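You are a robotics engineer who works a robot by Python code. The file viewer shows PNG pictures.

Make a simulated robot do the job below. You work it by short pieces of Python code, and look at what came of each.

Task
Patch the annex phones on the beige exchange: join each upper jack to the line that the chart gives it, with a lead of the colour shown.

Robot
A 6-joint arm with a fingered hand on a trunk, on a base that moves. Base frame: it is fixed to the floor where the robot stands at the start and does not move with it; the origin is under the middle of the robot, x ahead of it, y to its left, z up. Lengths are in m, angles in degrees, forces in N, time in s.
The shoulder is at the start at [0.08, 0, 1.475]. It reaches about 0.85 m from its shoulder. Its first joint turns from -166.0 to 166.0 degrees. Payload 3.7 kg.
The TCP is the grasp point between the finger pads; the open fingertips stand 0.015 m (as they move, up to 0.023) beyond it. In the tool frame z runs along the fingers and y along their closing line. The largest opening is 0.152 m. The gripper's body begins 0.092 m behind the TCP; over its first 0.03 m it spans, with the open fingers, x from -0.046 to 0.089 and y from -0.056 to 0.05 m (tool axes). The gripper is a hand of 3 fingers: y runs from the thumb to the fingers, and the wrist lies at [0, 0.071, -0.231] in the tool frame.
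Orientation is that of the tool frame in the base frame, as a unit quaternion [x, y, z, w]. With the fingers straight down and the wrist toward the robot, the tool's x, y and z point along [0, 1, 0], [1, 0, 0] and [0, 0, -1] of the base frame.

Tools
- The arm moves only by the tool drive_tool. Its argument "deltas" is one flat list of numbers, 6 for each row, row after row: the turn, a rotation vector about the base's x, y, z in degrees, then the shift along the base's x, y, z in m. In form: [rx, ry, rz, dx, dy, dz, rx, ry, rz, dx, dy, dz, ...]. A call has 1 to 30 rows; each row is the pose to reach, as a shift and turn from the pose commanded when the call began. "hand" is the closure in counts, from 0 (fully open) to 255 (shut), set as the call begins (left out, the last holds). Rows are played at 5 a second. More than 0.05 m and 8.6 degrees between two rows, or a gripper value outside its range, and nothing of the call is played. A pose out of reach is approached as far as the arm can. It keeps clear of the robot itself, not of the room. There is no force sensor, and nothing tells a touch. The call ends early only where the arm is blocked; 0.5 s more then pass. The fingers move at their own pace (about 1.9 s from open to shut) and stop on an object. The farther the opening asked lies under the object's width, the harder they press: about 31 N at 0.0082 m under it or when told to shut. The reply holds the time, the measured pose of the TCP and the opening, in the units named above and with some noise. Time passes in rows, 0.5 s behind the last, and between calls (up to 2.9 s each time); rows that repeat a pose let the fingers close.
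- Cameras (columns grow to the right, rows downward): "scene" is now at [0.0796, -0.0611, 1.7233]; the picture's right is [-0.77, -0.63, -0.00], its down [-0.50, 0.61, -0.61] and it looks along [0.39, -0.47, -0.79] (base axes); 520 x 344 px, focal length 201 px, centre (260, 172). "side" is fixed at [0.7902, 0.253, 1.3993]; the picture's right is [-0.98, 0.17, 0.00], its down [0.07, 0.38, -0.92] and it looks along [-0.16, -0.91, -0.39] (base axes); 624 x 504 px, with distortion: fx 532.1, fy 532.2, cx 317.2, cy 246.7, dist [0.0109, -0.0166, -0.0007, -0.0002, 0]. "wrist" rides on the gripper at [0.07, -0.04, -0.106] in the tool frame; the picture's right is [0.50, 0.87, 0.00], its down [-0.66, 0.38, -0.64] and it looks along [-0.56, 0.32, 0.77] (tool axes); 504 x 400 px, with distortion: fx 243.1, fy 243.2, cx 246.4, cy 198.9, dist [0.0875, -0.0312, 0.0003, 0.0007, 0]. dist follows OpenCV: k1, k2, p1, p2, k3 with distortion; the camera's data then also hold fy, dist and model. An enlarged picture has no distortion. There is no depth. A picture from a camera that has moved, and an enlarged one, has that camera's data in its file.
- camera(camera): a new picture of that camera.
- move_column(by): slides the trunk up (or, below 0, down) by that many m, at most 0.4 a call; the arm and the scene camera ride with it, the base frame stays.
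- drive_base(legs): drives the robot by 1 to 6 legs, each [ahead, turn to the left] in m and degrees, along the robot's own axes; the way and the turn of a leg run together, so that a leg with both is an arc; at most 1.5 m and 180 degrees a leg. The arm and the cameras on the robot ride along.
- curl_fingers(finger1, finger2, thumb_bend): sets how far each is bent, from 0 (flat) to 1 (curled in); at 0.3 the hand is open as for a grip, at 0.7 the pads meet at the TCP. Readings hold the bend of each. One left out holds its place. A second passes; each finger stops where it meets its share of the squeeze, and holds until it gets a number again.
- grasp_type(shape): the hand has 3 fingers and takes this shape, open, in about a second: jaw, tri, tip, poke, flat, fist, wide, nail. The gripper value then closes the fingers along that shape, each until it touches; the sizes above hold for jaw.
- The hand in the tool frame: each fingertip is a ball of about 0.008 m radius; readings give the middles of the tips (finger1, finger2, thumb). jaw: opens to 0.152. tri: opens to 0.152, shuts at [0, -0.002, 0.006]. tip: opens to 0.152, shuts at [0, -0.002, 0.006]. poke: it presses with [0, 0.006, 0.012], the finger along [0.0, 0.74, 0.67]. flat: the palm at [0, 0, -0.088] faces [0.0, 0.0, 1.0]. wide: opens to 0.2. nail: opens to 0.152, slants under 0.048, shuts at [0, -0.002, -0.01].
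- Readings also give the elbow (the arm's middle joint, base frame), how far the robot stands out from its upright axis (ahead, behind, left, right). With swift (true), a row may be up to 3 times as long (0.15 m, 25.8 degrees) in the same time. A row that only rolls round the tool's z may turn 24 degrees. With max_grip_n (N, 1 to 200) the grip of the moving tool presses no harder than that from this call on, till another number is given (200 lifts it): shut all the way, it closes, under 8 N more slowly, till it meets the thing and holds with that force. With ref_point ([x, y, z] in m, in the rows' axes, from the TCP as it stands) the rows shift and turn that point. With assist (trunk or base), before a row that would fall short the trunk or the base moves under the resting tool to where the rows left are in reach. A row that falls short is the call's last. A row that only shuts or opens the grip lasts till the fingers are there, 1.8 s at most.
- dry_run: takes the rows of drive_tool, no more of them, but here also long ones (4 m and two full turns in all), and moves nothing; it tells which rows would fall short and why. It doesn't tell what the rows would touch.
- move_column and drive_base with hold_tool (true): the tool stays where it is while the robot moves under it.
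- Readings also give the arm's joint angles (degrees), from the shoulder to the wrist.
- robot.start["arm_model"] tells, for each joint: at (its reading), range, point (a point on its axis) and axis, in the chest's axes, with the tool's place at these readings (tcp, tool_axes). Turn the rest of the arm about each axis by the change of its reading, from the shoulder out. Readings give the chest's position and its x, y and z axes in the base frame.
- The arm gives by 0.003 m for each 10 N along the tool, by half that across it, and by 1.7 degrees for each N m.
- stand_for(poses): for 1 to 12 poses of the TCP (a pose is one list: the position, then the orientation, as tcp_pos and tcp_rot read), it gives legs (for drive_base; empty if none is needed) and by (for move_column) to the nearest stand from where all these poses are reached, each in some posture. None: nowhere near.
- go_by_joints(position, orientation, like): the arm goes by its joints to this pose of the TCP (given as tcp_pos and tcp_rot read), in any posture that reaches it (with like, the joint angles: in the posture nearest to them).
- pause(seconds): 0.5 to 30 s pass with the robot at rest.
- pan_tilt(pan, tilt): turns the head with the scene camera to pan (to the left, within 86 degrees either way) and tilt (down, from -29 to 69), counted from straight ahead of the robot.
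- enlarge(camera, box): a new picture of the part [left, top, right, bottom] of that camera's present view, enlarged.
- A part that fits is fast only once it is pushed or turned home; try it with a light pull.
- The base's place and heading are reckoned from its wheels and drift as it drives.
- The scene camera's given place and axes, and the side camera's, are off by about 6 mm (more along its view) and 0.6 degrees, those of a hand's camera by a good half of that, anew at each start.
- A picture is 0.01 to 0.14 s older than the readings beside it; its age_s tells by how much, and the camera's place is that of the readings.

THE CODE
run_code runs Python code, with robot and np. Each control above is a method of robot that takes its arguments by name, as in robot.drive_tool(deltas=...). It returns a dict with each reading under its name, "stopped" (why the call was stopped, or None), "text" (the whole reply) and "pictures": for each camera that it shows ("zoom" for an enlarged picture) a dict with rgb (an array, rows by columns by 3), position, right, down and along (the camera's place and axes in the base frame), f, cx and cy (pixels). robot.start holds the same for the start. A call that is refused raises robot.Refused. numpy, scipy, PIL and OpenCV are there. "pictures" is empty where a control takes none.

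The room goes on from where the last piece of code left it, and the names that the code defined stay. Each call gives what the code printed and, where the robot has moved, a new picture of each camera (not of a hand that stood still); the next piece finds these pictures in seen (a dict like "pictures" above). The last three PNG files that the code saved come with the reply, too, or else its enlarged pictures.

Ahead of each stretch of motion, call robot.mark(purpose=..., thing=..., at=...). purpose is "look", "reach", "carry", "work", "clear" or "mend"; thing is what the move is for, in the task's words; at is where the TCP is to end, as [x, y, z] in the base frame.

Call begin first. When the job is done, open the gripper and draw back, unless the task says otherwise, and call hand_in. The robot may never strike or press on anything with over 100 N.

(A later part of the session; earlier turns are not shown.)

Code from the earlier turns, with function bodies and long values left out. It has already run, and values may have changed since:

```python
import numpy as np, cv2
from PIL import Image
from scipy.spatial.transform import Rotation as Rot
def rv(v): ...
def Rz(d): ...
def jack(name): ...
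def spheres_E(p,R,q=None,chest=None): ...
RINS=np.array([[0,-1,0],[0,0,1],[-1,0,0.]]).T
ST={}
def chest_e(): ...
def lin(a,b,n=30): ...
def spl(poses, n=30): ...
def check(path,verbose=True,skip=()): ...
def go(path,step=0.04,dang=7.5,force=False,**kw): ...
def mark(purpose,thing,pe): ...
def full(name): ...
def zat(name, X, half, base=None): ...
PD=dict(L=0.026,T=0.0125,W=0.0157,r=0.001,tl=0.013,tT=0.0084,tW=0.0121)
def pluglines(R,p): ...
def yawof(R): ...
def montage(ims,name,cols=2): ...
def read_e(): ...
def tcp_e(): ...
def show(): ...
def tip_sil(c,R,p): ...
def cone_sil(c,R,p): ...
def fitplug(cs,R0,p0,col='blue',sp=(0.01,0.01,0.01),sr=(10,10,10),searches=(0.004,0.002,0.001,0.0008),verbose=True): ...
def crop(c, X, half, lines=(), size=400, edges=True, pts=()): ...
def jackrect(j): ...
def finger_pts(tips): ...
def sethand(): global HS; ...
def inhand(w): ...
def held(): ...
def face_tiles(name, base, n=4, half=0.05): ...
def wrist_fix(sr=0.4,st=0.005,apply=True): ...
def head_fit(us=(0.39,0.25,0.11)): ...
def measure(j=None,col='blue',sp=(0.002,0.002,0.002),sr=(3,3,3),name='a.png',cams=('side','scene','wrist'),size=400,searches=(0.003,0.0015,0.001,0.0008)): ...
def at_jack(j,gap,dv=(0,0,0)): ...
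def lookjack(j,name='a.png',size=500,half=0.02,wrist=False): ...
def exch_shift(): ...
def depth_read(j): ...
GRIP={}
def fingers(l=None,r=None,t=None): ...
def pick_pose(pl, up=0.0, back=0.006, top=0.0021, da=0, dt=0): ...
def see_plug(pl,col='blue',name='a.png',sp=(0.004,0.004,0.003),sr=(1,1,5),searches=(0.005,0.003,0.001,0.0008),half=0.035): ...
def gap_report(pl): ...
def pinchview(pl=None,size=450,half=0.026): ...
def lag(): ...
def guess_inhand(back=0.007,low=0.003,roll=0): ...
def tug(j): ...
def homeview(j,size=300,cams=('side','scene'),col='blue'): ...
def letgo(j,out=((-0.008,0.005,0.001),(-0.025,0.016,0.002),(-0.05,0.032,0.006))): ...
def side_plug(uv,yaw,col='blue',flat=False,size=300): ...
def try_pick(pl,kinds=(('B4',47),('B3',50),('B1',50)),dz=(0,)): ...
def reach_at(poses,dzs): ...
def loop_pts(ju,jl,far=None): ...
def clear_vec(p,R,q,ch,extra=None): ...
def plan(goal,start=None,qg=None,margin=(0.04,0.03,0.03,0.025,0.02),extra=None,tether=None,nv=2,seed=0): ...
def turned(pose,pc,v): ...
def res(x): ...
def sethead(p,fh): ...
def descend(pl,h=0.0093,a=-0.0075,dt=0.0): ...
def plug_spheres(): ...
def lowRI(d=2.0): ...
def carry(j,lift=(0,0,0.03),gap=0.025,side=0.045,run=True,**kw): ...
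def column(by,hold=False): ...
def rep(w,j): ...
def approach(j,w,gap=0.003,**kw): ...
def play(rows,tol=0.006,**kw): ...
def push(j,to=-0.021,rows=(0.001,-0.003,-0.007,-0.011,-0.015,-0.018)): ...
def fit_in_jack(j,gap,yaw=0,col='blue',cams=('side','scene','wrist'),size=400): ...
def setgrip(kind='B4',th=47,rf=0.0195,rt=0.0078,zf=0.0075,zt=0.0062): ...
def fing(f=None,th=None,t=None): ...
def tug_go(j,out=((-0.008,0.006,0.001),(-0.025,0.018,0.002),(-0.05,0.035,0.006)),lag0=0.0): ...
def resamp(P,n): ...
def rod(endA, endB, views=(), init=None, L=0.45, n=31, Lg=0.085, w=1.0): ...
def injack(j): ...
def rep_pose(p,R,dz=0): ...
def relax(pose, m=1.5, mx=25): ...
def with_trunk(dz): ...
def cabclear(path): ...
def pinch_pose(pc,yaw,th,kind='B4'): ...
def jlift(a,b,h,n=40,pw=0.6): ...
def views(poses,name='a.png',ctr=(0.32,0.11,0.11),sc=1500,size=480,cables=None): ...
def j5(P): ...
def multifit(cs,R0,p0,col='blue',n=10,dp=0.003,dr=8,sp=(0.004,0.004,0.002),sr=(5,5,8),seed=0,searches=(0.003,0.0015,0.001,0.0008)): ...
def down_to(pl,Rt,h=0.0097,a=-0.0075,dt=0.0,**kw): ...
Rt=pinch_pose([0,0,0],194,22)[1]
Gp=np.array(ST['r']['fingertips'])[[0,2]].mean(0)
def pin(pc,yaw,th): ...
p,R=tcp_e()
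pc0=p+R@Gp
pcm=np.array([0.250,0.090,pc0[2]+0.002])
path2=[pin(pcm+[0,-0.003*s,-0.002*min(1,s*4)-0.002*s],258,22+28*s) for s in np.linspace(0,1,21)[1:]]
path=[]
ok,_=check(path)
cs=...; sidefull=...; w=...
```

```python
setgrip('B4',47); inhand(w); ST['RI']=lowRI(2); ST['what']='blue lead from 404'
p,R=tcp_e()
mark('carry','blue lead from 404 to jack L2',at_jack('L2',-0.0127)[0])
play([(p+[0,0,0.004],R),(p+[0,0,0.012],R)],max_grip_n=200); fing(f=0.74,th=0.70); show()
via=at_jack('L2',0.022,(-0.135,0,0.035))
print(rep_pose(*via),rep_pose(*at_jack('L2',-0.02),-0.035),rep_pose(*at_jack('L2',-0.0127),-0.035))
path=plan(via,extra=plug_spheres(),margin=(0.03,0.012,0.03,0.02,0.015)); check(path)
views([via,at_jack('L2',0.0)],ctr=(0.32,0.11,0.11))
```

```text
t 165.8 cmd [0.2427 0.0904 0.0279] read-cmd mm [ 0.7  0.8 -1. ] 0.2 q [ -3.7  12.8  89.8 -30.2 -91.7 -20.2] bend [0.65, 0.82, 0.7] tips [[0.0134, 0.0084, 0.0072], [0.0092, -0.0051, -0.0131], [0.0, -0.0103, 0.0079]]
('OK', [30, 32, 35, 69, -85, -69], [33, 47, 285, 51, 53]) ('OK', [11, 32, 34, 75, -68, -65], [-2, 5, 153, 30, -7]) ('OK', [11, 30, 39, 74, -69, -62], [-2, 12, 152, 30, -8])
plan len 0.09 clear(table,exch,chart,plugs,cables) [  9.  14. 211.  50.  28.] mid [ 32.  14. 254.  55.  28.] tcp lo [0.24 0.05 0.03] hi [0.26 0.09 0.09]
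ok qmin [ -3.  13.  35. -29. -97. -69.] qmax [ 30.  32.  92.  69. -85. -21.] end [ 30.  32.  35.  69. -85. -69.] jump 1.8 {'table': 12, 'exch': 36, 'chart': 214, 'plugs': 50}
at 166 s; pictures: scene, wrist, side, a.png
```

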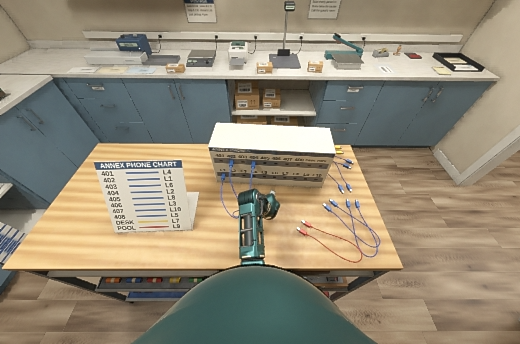

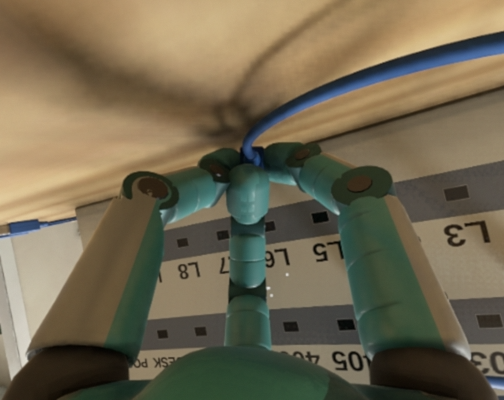

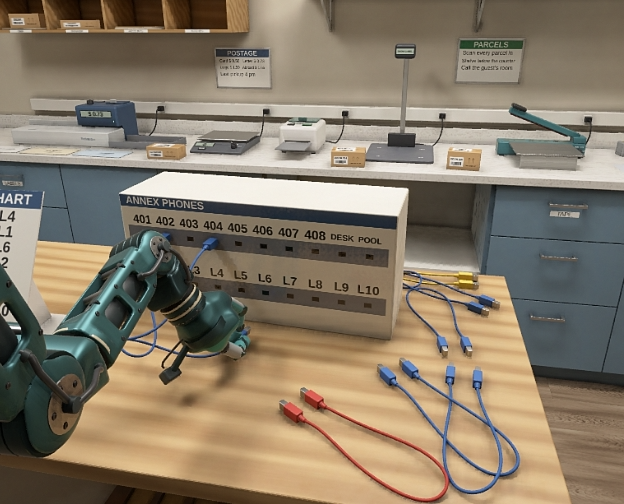

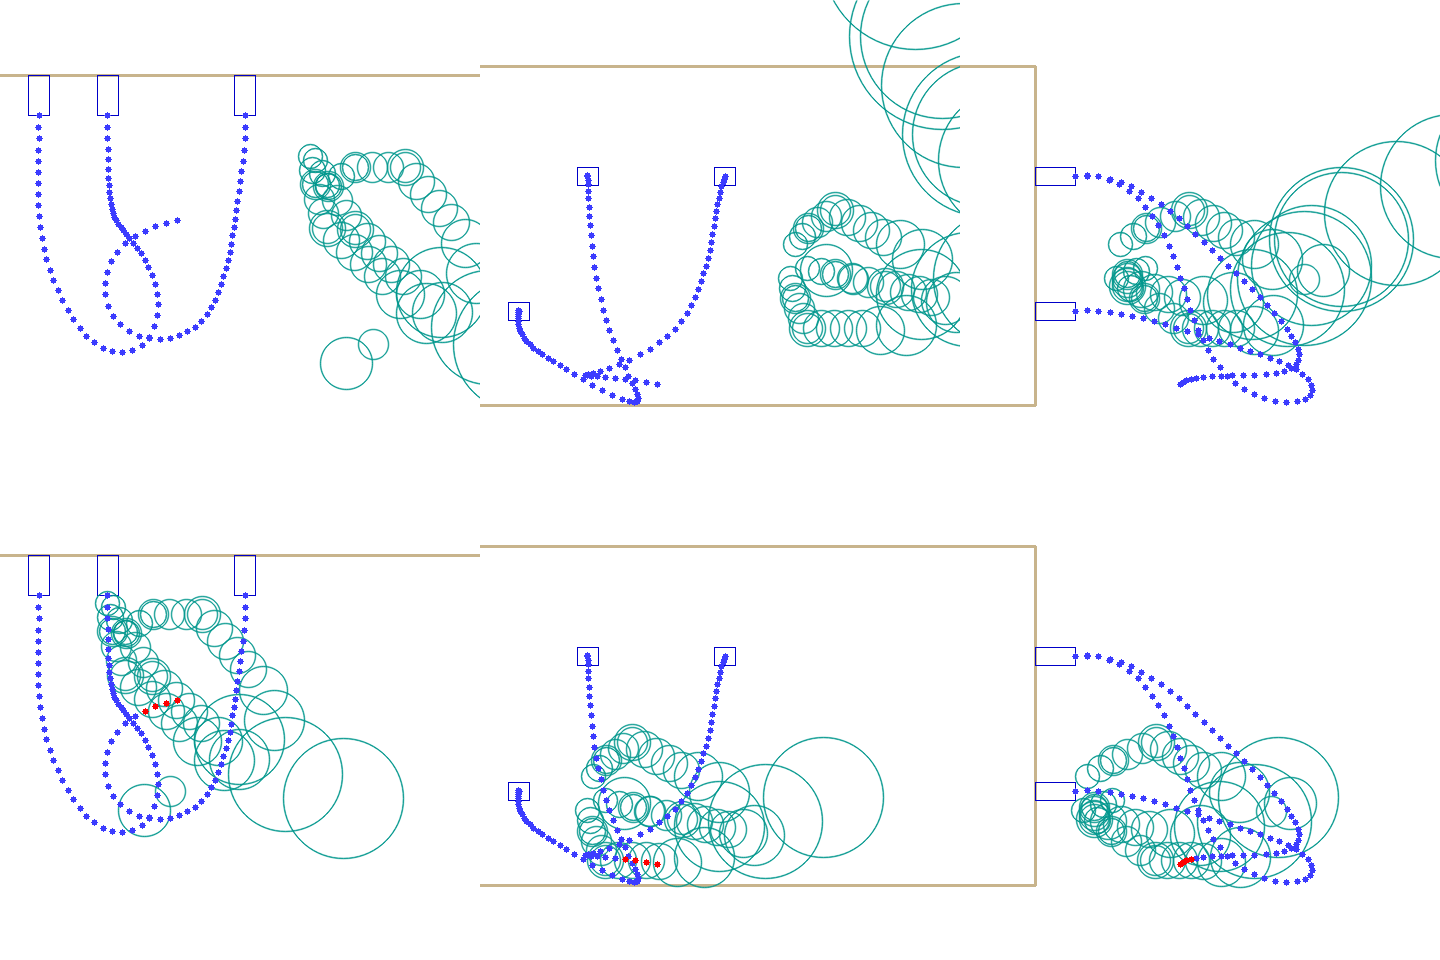

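```python
go(path); column(-0.028); show()
wrist_fix(); sidefull=full('side')
def measure2(j=None,col='blue',n=10,sp=(0.003,0.003,0.003),sr=(8,8,8),cams=('side','scene','wrist'),size=420,name='a.png',dp=0.002,dr=6):
    g=held(); cs=[]; X=g[1]+g[0][:,0]*0.006
    if 'side' in cams: cs.append(zat('side',X,0.03,sidefull))
    if 'scene' in cams:
        b,fh=head_fit(); cs.append(zat('scene',X,0.03,b.moved(*fh)).moved(*fh))
    if 'wrist' in cams: cs.append(zat('wrist',g[1],0.022))
    w=multifit(cs,*g,col=col,sp=sp,sr=sr,n=n,dp=dp,dr=dr); ST['cs']=cs
    if j: rep(w,j)
    if name: montage([crop(c,X if c.depth(X)[0]>0.3 else g[1],0.03 if c.depth(X)[0]>0.3 else 0.018,pluglines(*w)+(jackrect(j) if j else []),size=size) for c in cs],name,cols=3)
    return w
w=measure2('L2')
```

```text
ok qmin [ -3.  13.  35. -29. -97. -69.] qmax [ 30.  32.  92.  69. -85. -21.] end [ 30.  32.  35.  69. -85. -69.] jump 1.8 {'table': 12, 'exch': 36, 'chart': 214, 'plugs': 50}
t 170.1 cmd [0.2624 0.0569 0.0633] read-cmd mm [-0.3 -1.1  0.7] 0.2 q [ 29.7  31.9  34.8  68.4 -84.8 -69.5] bend [0.65, 0.82, 0.7] tips [[0.0154, 0.0081, 0.007], [0.0092, -0.0051, -0.0131], [0.0, -0.0103, 0.0079]]
face: n 9 inl 8 med 0.43 rot [ 0.21 -0.    0.11] shift mm [-1.13  0.13  1.22]
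face: n 92 inl 92 med 0.71 rot [0.01 0.   0.01] shift mm [-0.18 -0.02  0.09]
score 54.2 plug: n [26, 45, 7] inl 70 med 0.97 rot [14.9 -4.2  1.7] shift mm [-1.84  1.94 -3.29]
   tip-jack [-137.63   21.26    9.44] angles [11.1 -4.2  6.4]
at 170 s; pictures: scene, wrist, side, a.png
```

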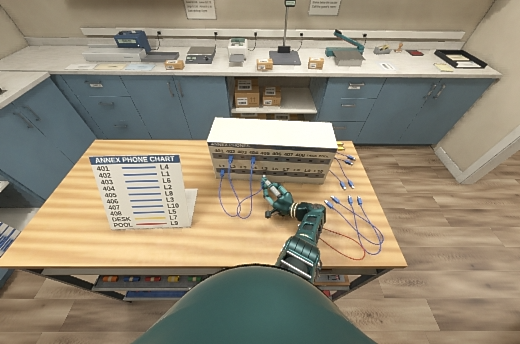

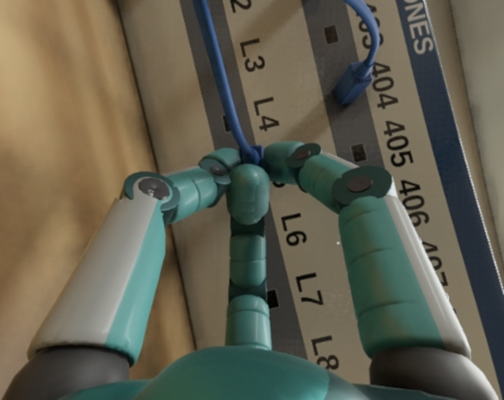

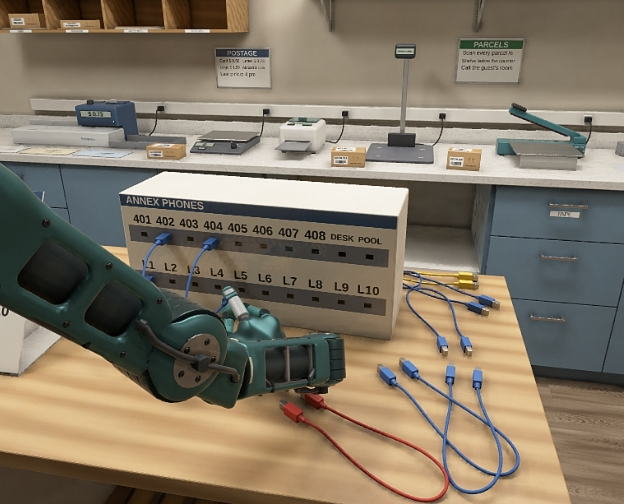

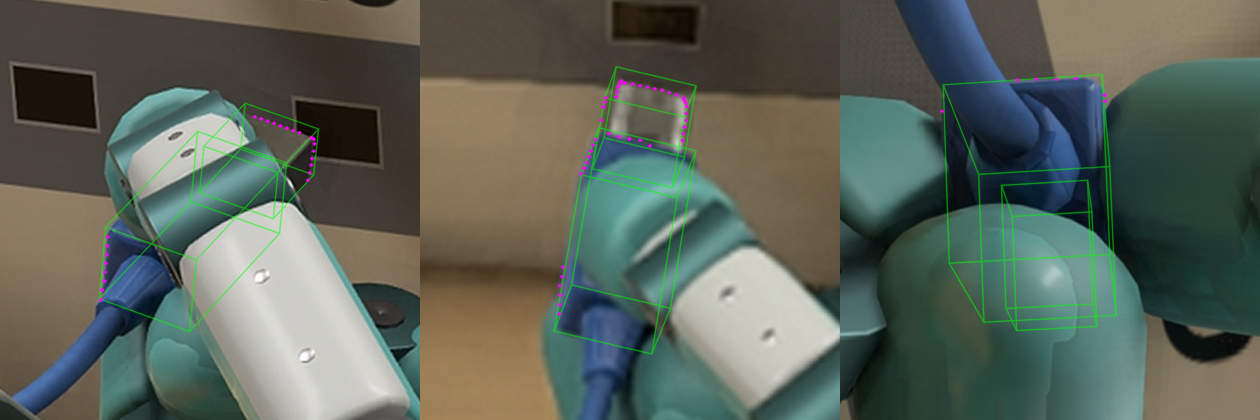

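```python
cs=ST['cs']; cw=cs[2]
def bright(im,g=0.6): return (255*(im/255.)**g).astype(np.uint8)
X=w[1]-w[0][:,0]*PD['L']/2
montage([bright(crop(cw,X,0.014,size=650,edges=False)),bright(crop(cs[0],w[1],0.024,size=650,edges=False))],'a.png')
```

```text
at 170 s; pictures: a.png
```

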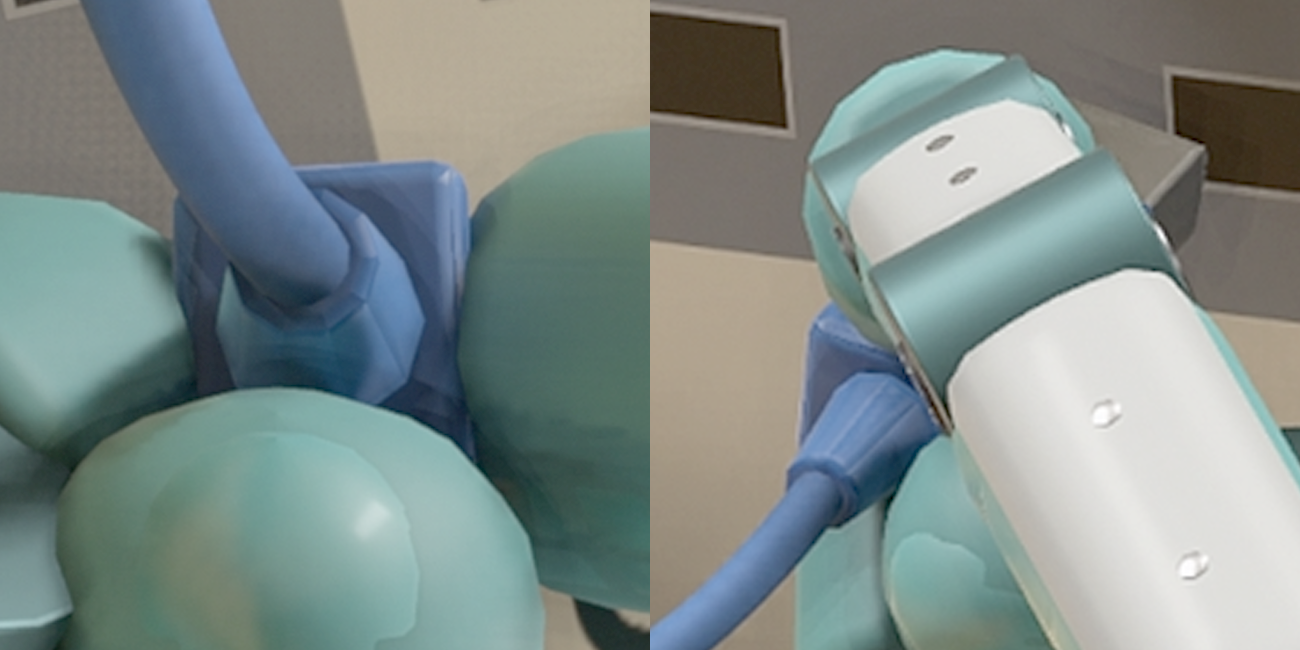

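```python
ST['tealok']=True
for seed in (0,1):
    w2=multifit(cs,*w,sp=(0.003,0.003,0.003),sr=(8,8,8),n=8,dp=0.0007,dr=3,seed=seed); rep(w2,'L2')
montage([crop(c,w2[1]+w2[0][:,0]*0.006 if c.depth(w2[1])[0]>0.3 else w2[1],0.03 if c.depth(w2[1])[0]>0.3 else 0.018,pluglines(*w2),size=420) for c in cs],'a.png',cols=3)
inhand(w2); 
for d in (0,2):
    ST['RI']=lowRI(d); print(rep_pose(*at_jack('L2',-0.0127)),rep_pose(*at_jack('L2',-0.021)),rep_pose(*at_jack('L2',-0.021),-0.015))
print(GRIP['G'][0].T@ST['G'][0], ST['G'][0].T@(np.array(ST['r']['fingertips'])-ST['G'][1]).T*1e3)
```

```text
score 55.6 plug: n [20, 44, 16] inl 68 med 0.74 rot [-5.2 -3.1 -1.4] shift mm [ 1.62 -0.41 -0.18]
   tip-jack [-137.05   20.39    7.06] angles [ 9.8 -4.   2.8]
score 55.1 plug: n [23, 45, 17] inl 71 med 1.18 rot [ 1.2  4.9 -0.8] shift mm [0.16 0.62 0.39]
   tip-jack [-137.52   21.03    9.08] angles [10.8 -4.2  6. ]
('OK', [11, 30, 49, 58, -76, -50], [12, 12, 159, 33, -1]) ('OK', [11, 32, 45, 59, -75, -52], [12, 4, 161, 33, 3]) ('OK', [11, 31, 51, 58, -77, -48], [12, 4, 161, 33, 3])
('OK', [11, 30, 50, 57, -77, -47], [15, 12, 159, 33, -2]) ('OK', [11, 32, 46, 58, -76, -49], [15, 4, 161, 33, 0]) ('OK', [11, 31, 52, 57, -79, -45], [15, 4, 161, 33, 0])
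[[ 0.9978  0.0379 -0.0543]
 [-0.0463  0.9854 -0.1636]
 [ 0.0473  0.1658  0.985 ]] [[ -9.6512 -25.7987  -8.2174]
 [ 12.292   -1.3925 -11.6451]
 [  2.0828  15.0708   3.3038]]
at 170 s; pictures: a.png
```

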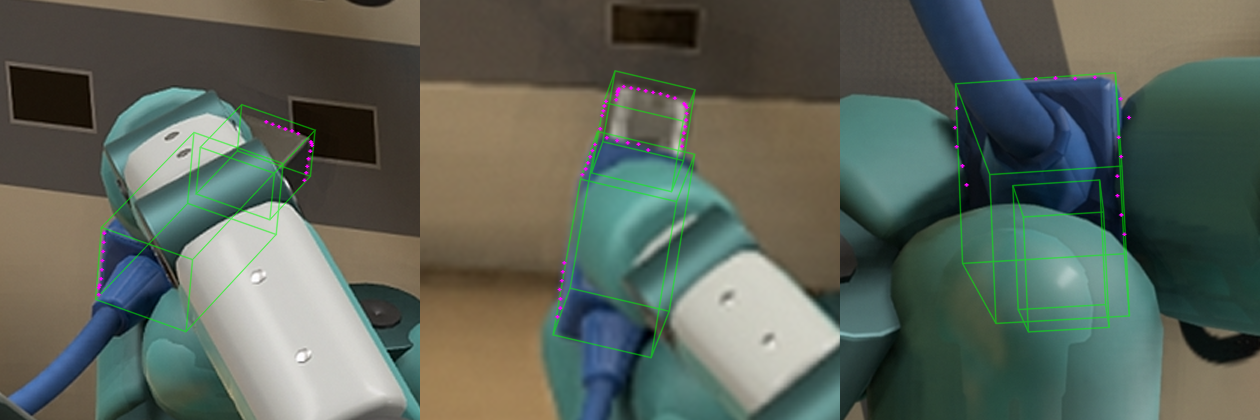

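```python
wm=(w2[0]@rv(np.radians([-0.5,0,-1.6])),w2[1]-[0,0,0.0004]); inhand(wm); ST['RI']=RINS
path=spl([at_jack('L2',0.017,(-0.085,0,0.002)),at_jack('L2',0.014,(-0.02,0,0)),at_jack('L2',0.010)])
go(path,step=0.025,dang=5); show()
wrist_fix(); sidefull=full('side')
w=measure2('L2',sp=(0.002,0.002,0.002),sr=(3,3,3),dp=0.0007,dr=2)
```

```text
ok qmin [ 12.  24.  36.  58. -86. -68.] qmax [ 30.  31.  58.  68. -77. -49.] end [ 12.  24.  58.  59. -77. -49.] jump 1.6 {'table': 7, 'exch': 34, 'chart': 156, 'plugs': 34}
t 172.0 cmd [0.3954 0.0455 0.0595] read-cmd mm [-0.4  0.5 -1.2] 0.3 q [ 12.   24.1  56.9  59.  -76.4 -50.3] bend [0.65, 0.82, 0.7] tips [[0.0154, 0.0081, 0.007], [0.0092, -0.0051, -0.0131], [0.0, -0.0103, 0.0079]]
face: n 10 inl 8 med 0.32 rot [-0.32 -0.1  -0.02] shift mm [-1.15 -0.25 -1.3 ]
face: n 92 inl 92 med 0.7 rot [0.01 0.01 0.01] shift mm [ 0.28  0.57 -0.27]
score 46.4 plug: n [18, 34, 13] inl 55 med 0.66 rot [-0.9  1.1  1.6] shift mm [ 0.32  0.82 -0.05]
   tip-jack [-0.75 10.03  0.22] angles [1.1 1.2 0.4]
at 172 s; pictures: scene, wrist, side, a.png
```

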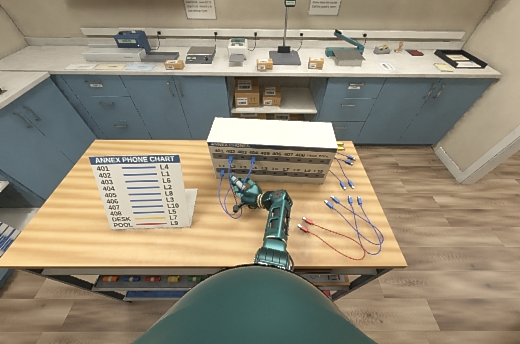

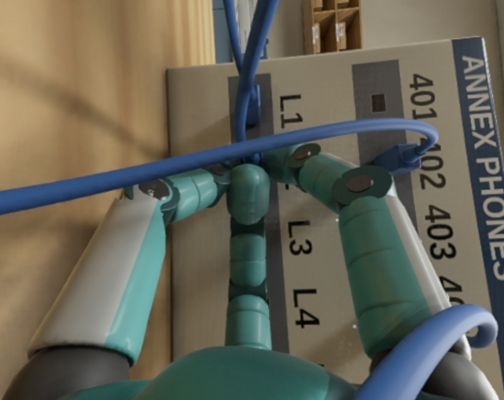

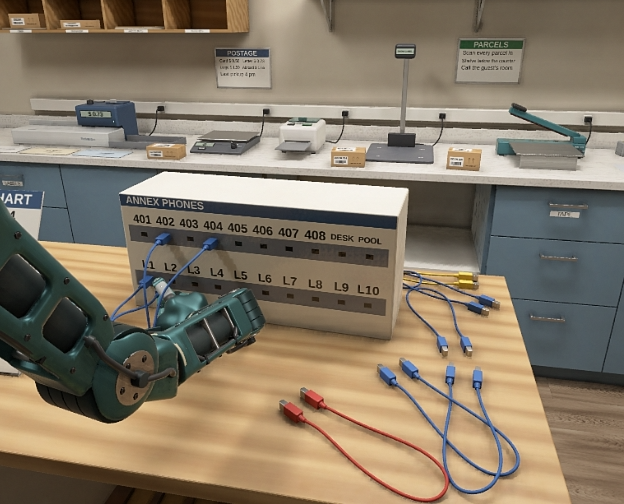

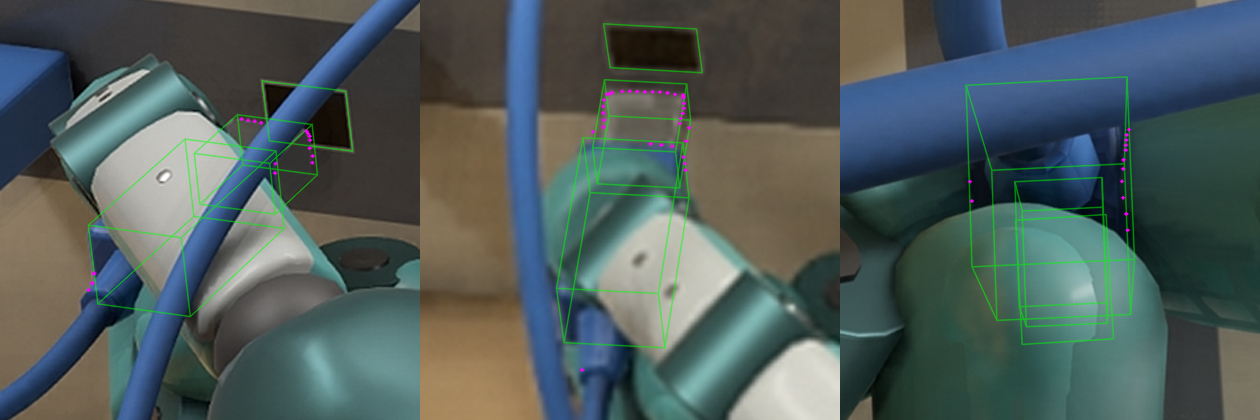

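```python
inhand(w); go(lin(tcp_e(),at_jack('L2',0.003)),step=0.015,dang=4); lag()
w=measure2('L2',sp=(0.0015,0.0015,0.0015),sr=(2,2,2),dp=0.0005,dr=1,n=6)
```

```text
ok qmin [ 11.  24.  57.  58. -77. -50.] qmax [ 12.  24.  58.  59. -75. -48.] end [ 11.  24.  58.  58. -75. -48.] jump 0.3 {'table': 10, 'exch': 29, 'chart': 157, 'plugs': 32}
lag mm [-1.1  1.1 -1.5] rot [ 0.   0.  -0.5] tips [[0.0154, 0.0081, 0.007], [0.0092, -0.0051, -0.0131], [0.0, -0.0103, 0.0079]]
face: n 91 inl 91 med 0.71 rot [0.   0.   0.01] shift mm [ 0.2   0.55 -0.25]
score 54.8 plug: n [20, 38, 18] inl 68 med 0.7 rot [-3.7 -0.9  0.5] shift mm [0.79 0.39 1.14]
   tip-jack [-1.12  2.82 -0.05] angles [-2.4  0.1 -0.2]
at 173 s; pictures: scene, wrist, side, a.png
```

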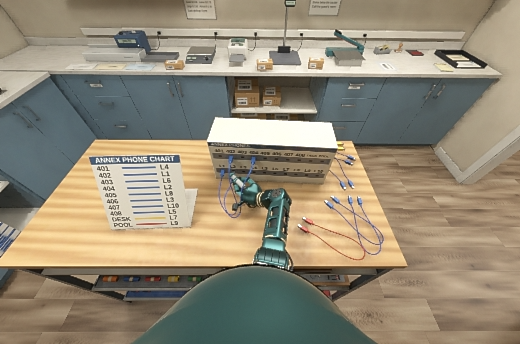

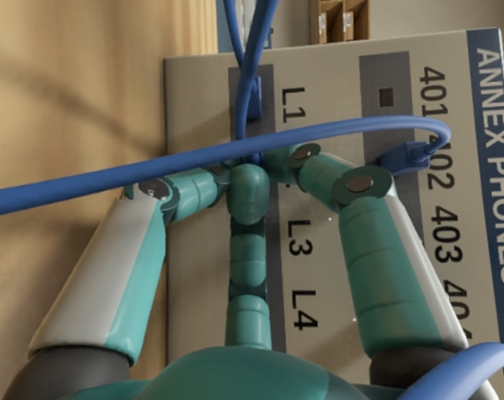

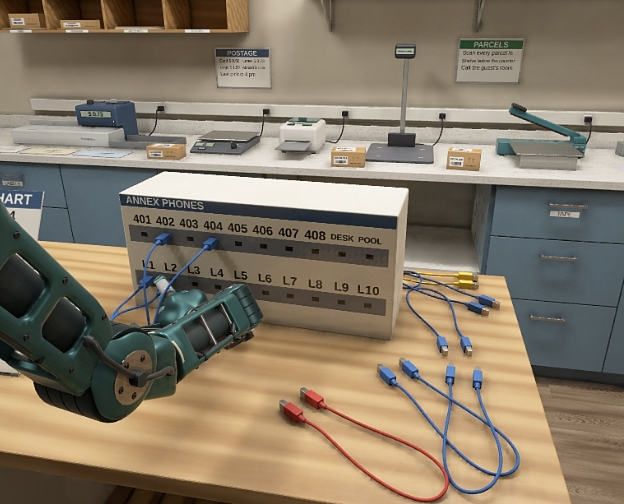

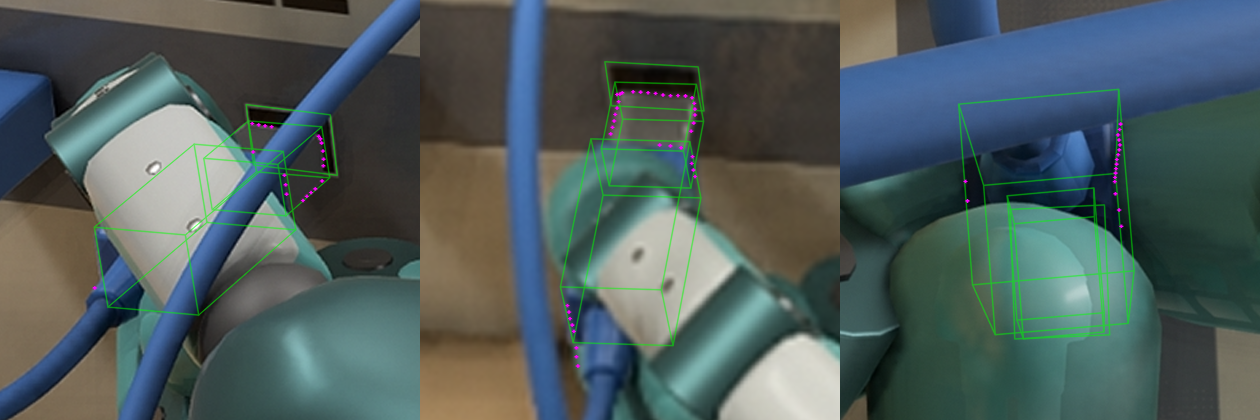

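```python
tip=w[1]+w[0][:,0]*0.02635; Rm=RINS@rv(np.radians([-1,0,0])); inhand((Rm,tip+[0.0001,0,0]-Rm[:,0]*0.02635))
push('L2',rows=(0.002,-0.001,-0.004,-0.008,-0.012,-0.015,-0.018)); show()
montage(homeview('L2',size=450),'a.png')
```

```text
lag mm [1.7 2.8 1.5] rot [ 0.  -0.1  0. ] tips [[0.0131, 0.0074, 0.0062], [0.0098, -0.0061, -0.0137], [0.0009, -0.0106, 0.0073]]
depth 19.2
t 174.8 cmd [0.3967 0.0146 0.0591] read-cmd mm [1.7 2.8 1.5] 0.1 q [ 10.7  30.   46.7  59.9 -72.5 -52.3] bend [0.66, 0.82, 0.7] tips [[0.0131, 0.0074, 0.0062], [0.0098, -0.0061, -0.0137], [0.0009, -0.0106, 0.0073]]
face: n 92 inl 92 med 0.74 rot [0.01 0.   0.01] shift mm [ 0.19  0.48 -0.28]
plug: n [18, 16] inl 30 med 0.79 rot [-1.4 -5.1  2.8] shift mm [-3.95  0.1  -0.93]
shoulder off the face mm 3.95
at 175 s; pictures: scene, wrist, side, a.png
```

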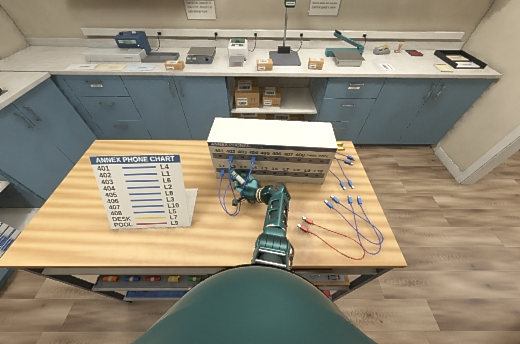

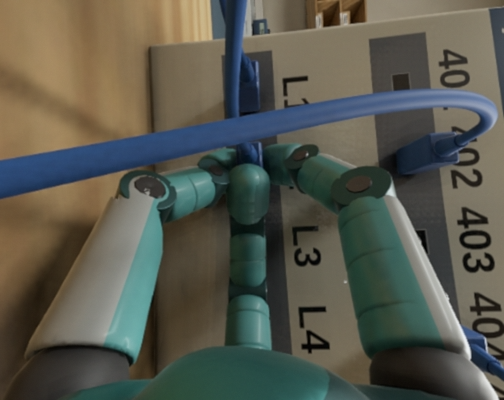

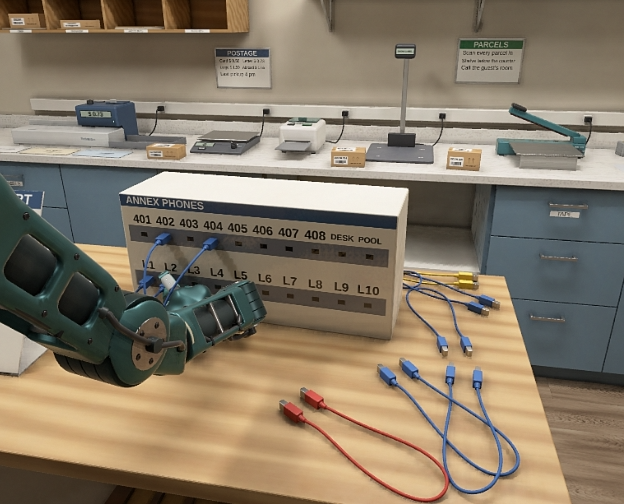

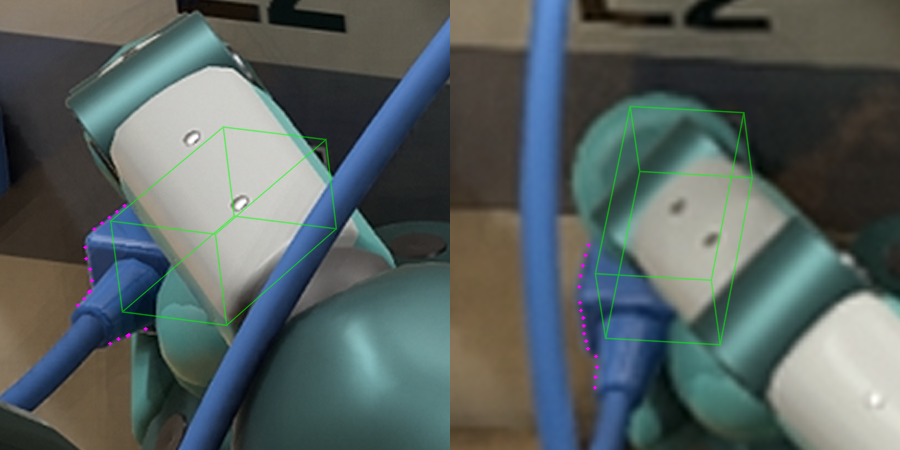

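```python
g=(RINS@rv([0,np.radians(-4),0]),jack('L2')+[0.0012,PD['L']/2+0.004,0])
b,fh=head_fit(); wrist_fix(apply=False)
cs=[zat('side',g[1],0.03,sidefull),zat('scene',g[1],0.03,b.moved(*fh)).moved(*fh),zat('wrist',g[1]+[0,0.01,0],0.024)]
ST['usetip']=False; w=multifit(cs,*g,sp=(0.003,0.002,0.002),sr=(3,5,4),n=8,dp=0.001,dr=3); ST['usetip']=True; rep(w,'L2')
montage([bright(crop(c,w[1]+[0,0.006,0],0.026 if c.depth(w[1])[0]>0.3 else 0.02,pluglines(*w)[:12]+jackrect('L2'),size=500),0.75) for c in cs],'a.png',cols=3)
p,R=read_e(); T=np.array(ST['r']['fingertips'])@R.T+p; print('tips in plug frame',((T-w[1])@w[0]*1e3).round(1)); print('tips E',T)
exch_shift()
```

```text
face: n 92 inl 92 med 0.75 rot [0.01 0.   0.01] shift mm [ 0.19  0.47 -0.27]
face: n 7 inl 7 med 0.46 rot [ 0.05 -0.07  0.06] shift mm [0.97 4.87 0.68]
score 29.9 plug: n [18, 16, 12] inl 39 med 1.1 rot [-2.1 -2.8  1.7] shift mm [-0.3  -0.26 -1.06]
   tip-jack [ 0.15 -9.7  -0.28] angles [-0.9 -3.6  1.3]
tips in plug frame [[ -0.4  12.5   2.8]
 [-17.8  -0.1  14.2]
 [ -0.5  -9.2   1.6]]
tips E [[0.4075 0.0175 0.0741]
 [0.3969 0.0352 0.0613]
 [0.4083 0.017  0.0524]]
exchange seen shifted by mm [0.01 0.   0.01] 27
at 175 s; pictures: a.png
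```

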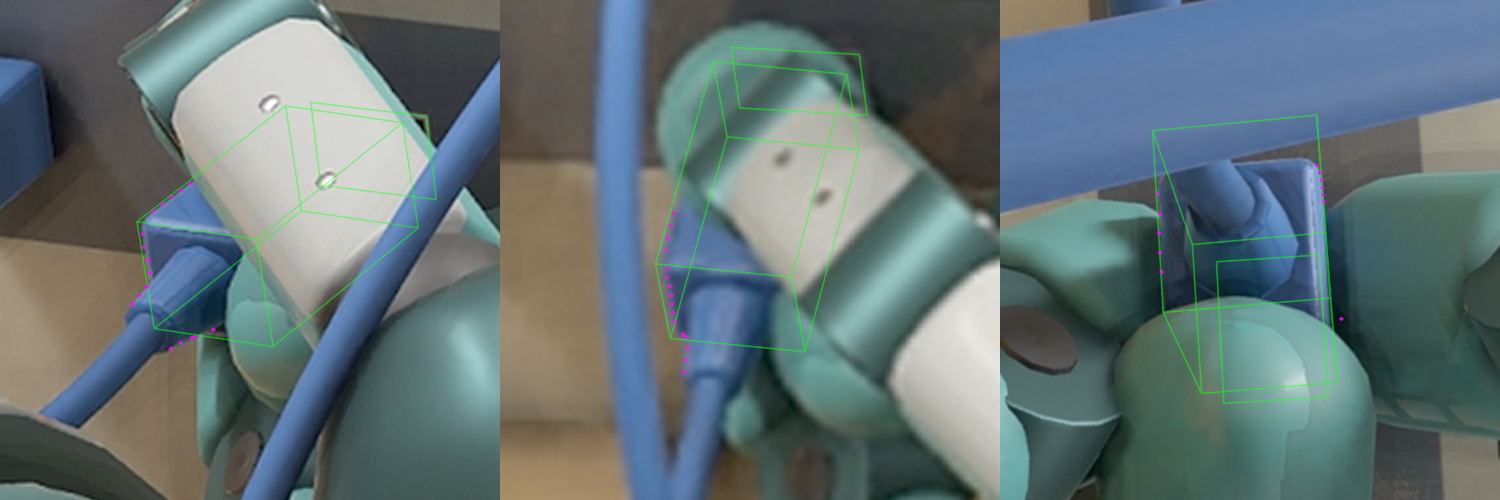

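```python
GP=np.array([[0.0140,0.0080,0.0068],[0.0,-0.0100,0.0072]]).mean(0)   # middle of the shut pinch, tool frame
p,R=tcp_e(); print('pinch now (cmd)',p+R@GP)
mark('mend','blue lead from 404 in jack L2',jack('L2')+[0,0.034,0]-R@GP)
play([(p+[-0.0005,0.004,0],R)]); fing(f=0.61,th=0.67)
tg=np.array([jack('L2')[0]+0.0003,0.038,jack('L2')[2]+0.0003])-R@GP; print(tg-p)
p1=tcp_e()[0]; play([(p1+(tg-p1)*s,R) for s in (0.45,0.85,1)]); lag()
wrist_fix(); b,fh=head_fit(); sidefull=full('side')
cs=[zat('side',g[1],0.03,sidefull),zat('scene',g[1],0.03,b.moved(*fh)).moved(*fh),zat('wrist',g[1]+[0,0.01,0],0.024)]
w=multifit(cs,*w,sp=(0.003,0.002,0.002),sr=(3,5,4),n=8,dp=0.001,dr=3); rep(w,'L2')
montage([bright(crop(c,w[1]+[0,0.006,0],0.026 if c.depth(w[1])[0]>0.3 else 0.02,pluglines(*w)[:12]+jackrect('L2'),size=500),0.75) for c in cs],'a.png',cols=3)
```

```text
pinch now (cmd) [0.4061 0.0141 0.0622]
[0.0024 0.0239 0.0006]
lag mm [-0.6  0.2 -0.9] rot [ 0.2 -0.  -0.4] tips [[0.0223, 0.0135, 0.0069], [0.0098, -0.0056, -0.0127], [-0.0006, -0.0135, 0.0056]]
face: n 9 inl 8 med 0.58 rot [ 0.14  0.02 -0.37] shift mm [0.47 0.48 0.04]
face: n 91 inl 91 med 0.68 rot [0.01 0.01 0.01] shift mm [ 0.2   0.51 -0.56]
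score 46.7 plug: n [22, 45, 5] inl 57 med 0.85 rot [ 4.7 -0.7  1.2] shift mm [-0.03 -0.09 -0.17]
   tip-jack [ -0.66 -10.14   0.21] angles [ 0.7 -4.9  2.2]
at 178 s; pictures: scene, wrist, side, a.png
```

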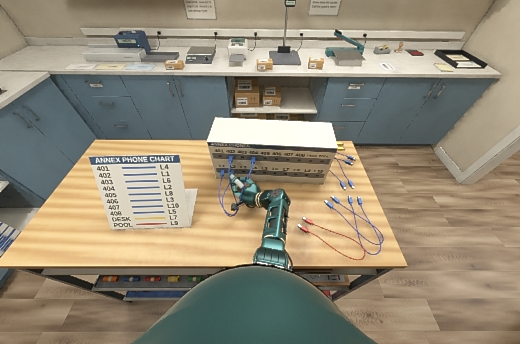

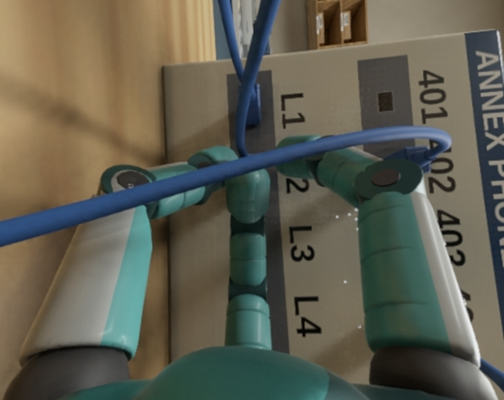

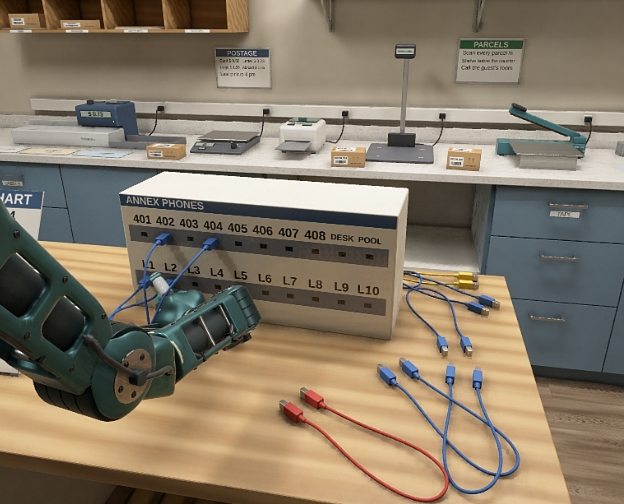

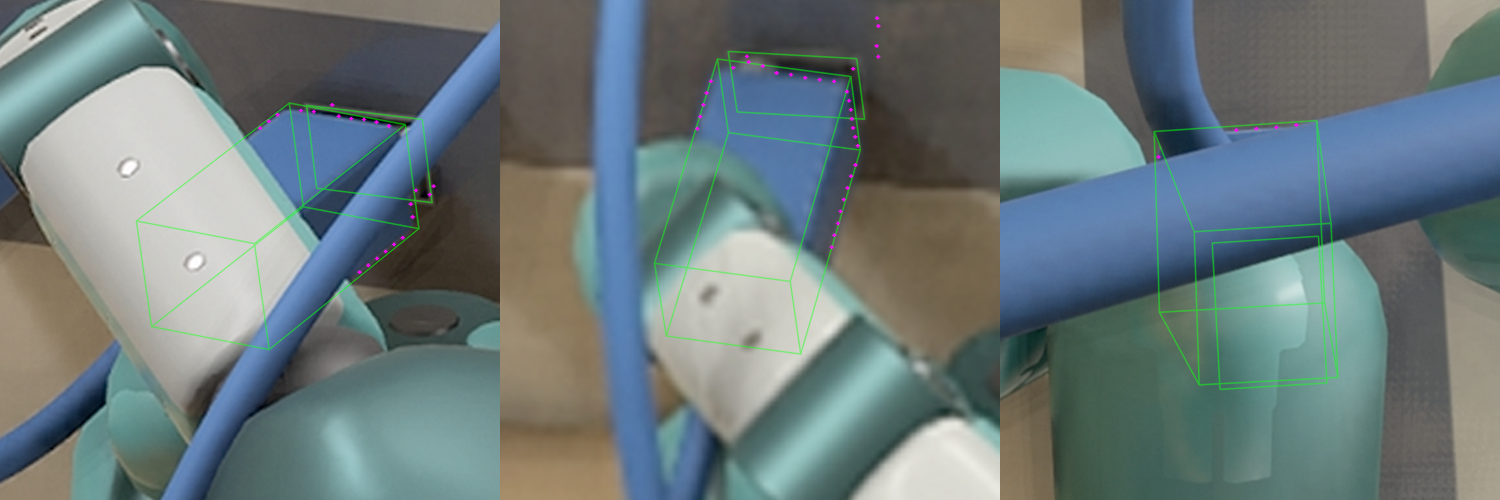

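```python
p,R=tcp_e(); play([(p+[0.0013,-0.0005,0],R)]); fing(f=0.74,th=0.70); lag()
p,R=tcp_e(); mark('work','blue lead from 404 into jack L2',p+[-0.002,-0.005,0])
play([(p+[-0.0018,-0.001,0],R),(p+[-0.0025,-0.004,0],R),(p+[-0.0028,-0.007,0],R),(p+[-0.003,-0.0098,0],R)],tol=0.012); lag()
wrist_fix(apply=False); montage(homeview('L2',size=450)+[crop(zat('wrist',jack('L2')+[0,0.027,0],0.026),jack('L2')+[0,0.027,0],0.022,size=450,edges=False)],'a.png',cols=3)
```

```text
lag mm [ 0.6  2.  -0.2] rot [-0.1 -0.1  0.2] tips [[0.0095, 0.0061, 0.0064], [0.0098, -0.0056, -0.0127], [-0.0007, -0.009, 0.0063]]
lag mm [1.1 6.7 0.8] rot [-0.2 -0.1  0.5] tips [[0.0095, 0.0061, 0.0064], [0.0098, -0.0056, -0.0127], [-0.0004, -0.0101, 0.0073]]
face: n 9 inl 8 med 0.4 rot [-0.1  -0.04  0.62] shift mm [-0.76  6.34  0.53]
face: n 92 inl 92 med 0.76 rot [0.01 0.   0.01] shift mm [ 0.11  0.45 -0.55]
plug: n [20] inl 20 med 0.3 rot [-2.2  0.   0. ] shift mm [ 0.05 -0.03  0.17]
shoulder off the face mm -0.05
at 181 s; pictures: scene, wrist, side, a.png
```

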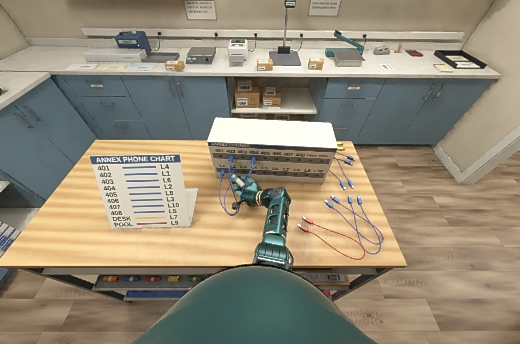

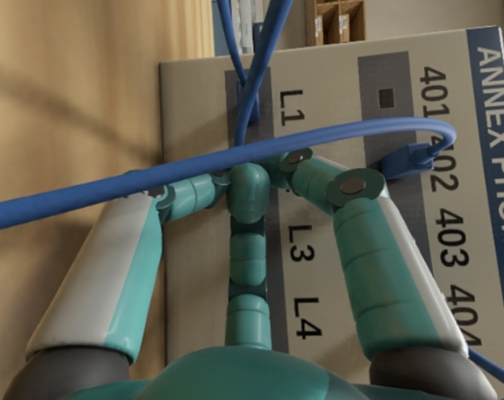

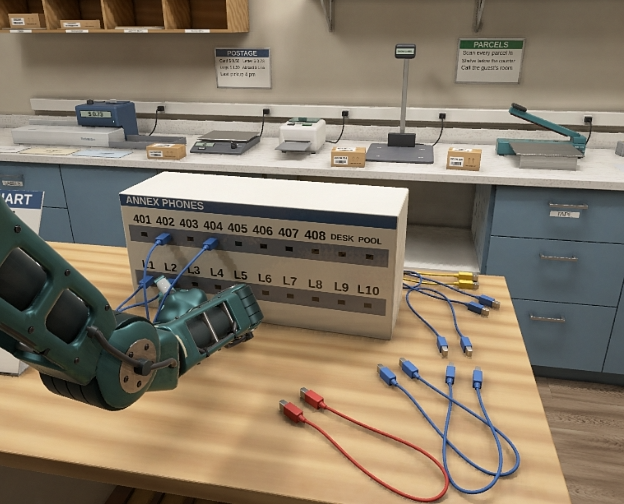

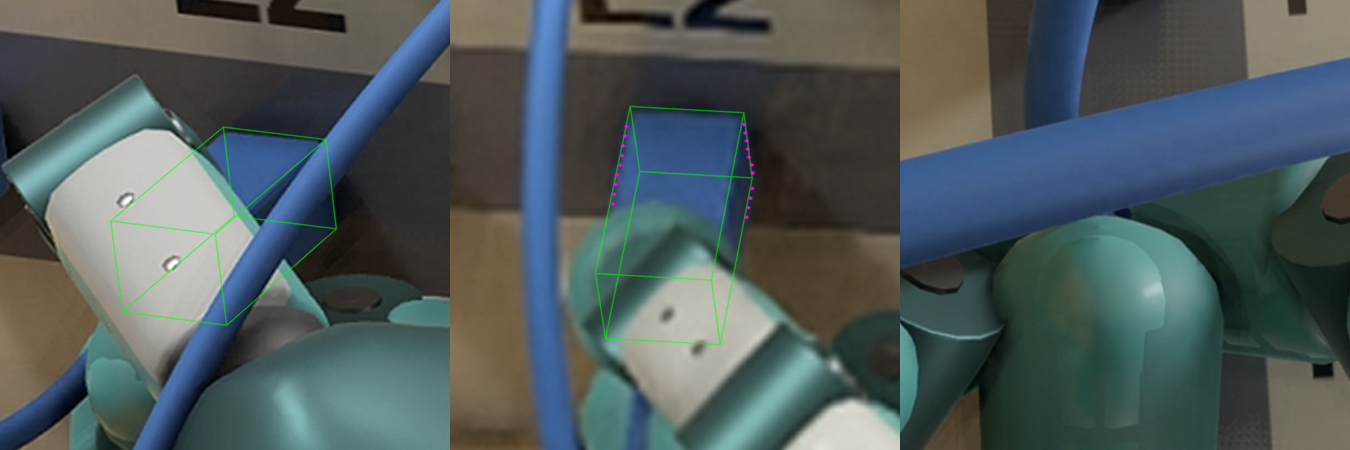

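```python
ok=tug_go('L2',out=((-0.008,0.003,0.001),(-0.03,0.008,0.002),(-0.06,0.012,0.003),(-0.095,0.016,0.004),(-0.13,0.022,0.008),(-0.15,0.028,0.012))); print(ok); show()
sidefull=full('side')
montage(homeview('L2',size=400)+homeview('L1',size=400),'a.png',cols=4)
b,fh=head_fit(); hb=b.moved(*fh); c=zat('scene',[0.18,0.12,0.03],0.26,hb).moved(*fh); Image.fromarray(c.rgb).resize((1040,688),Image.LANCZOS).save('b.png')
```

```text
gave under pull mm 0.7
lag mm [ 0.2 -2.3  0.4] rot [-0.2 -0.   0.1] tips [[0.0095, 0.0061, 0.0064], [0.0098, -0.0056, -0.0127], [-0.0004, -0.0086, 0.007]]
True
t 185.1 cmd [0.247  0.0633 0.0714] read-cmd mm [-0.  -1.   2.3] 0.2 q [ 30.9  28.7  52.4  57.  -91.4 -58.9] bend [0.6, 0.82, 0.66] tips [[0.0239, 0.014, 0.0059], [0.0098, -0.0056, -0.0127], [-0.0002, -0.0157, 0.0057]]
face: n 90 inl 90 med 0.7 rot [0.   0.   0.01] shift mm [ 0.15  0.48 -0.56]
plug: n [52, 56] inl 99 med 0.8 rot [-0.7 -0.3  2. ] shift mm [-0.11 -0.42  0.21]
shoulder off the face mm 0.11
face: n 90 inl 90 med 0.7 rot [0.01 0.   0.01] shift mm [ 0.15  0.48 -0.56]
plug: n [46, 60] inl 97 med 0.75 rot [0.6 0.8 0.7] shift mm [-0.23 -0.28  0.45]
shoulder off the face mm 0.23
face: n 90 inl 90 med 0.7 rot [0.   0.   0.01] shift mm [ 0.15  0.48 -0.56]
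at 185 s; pictures: scene, wrist, side, a.png, b.png
```

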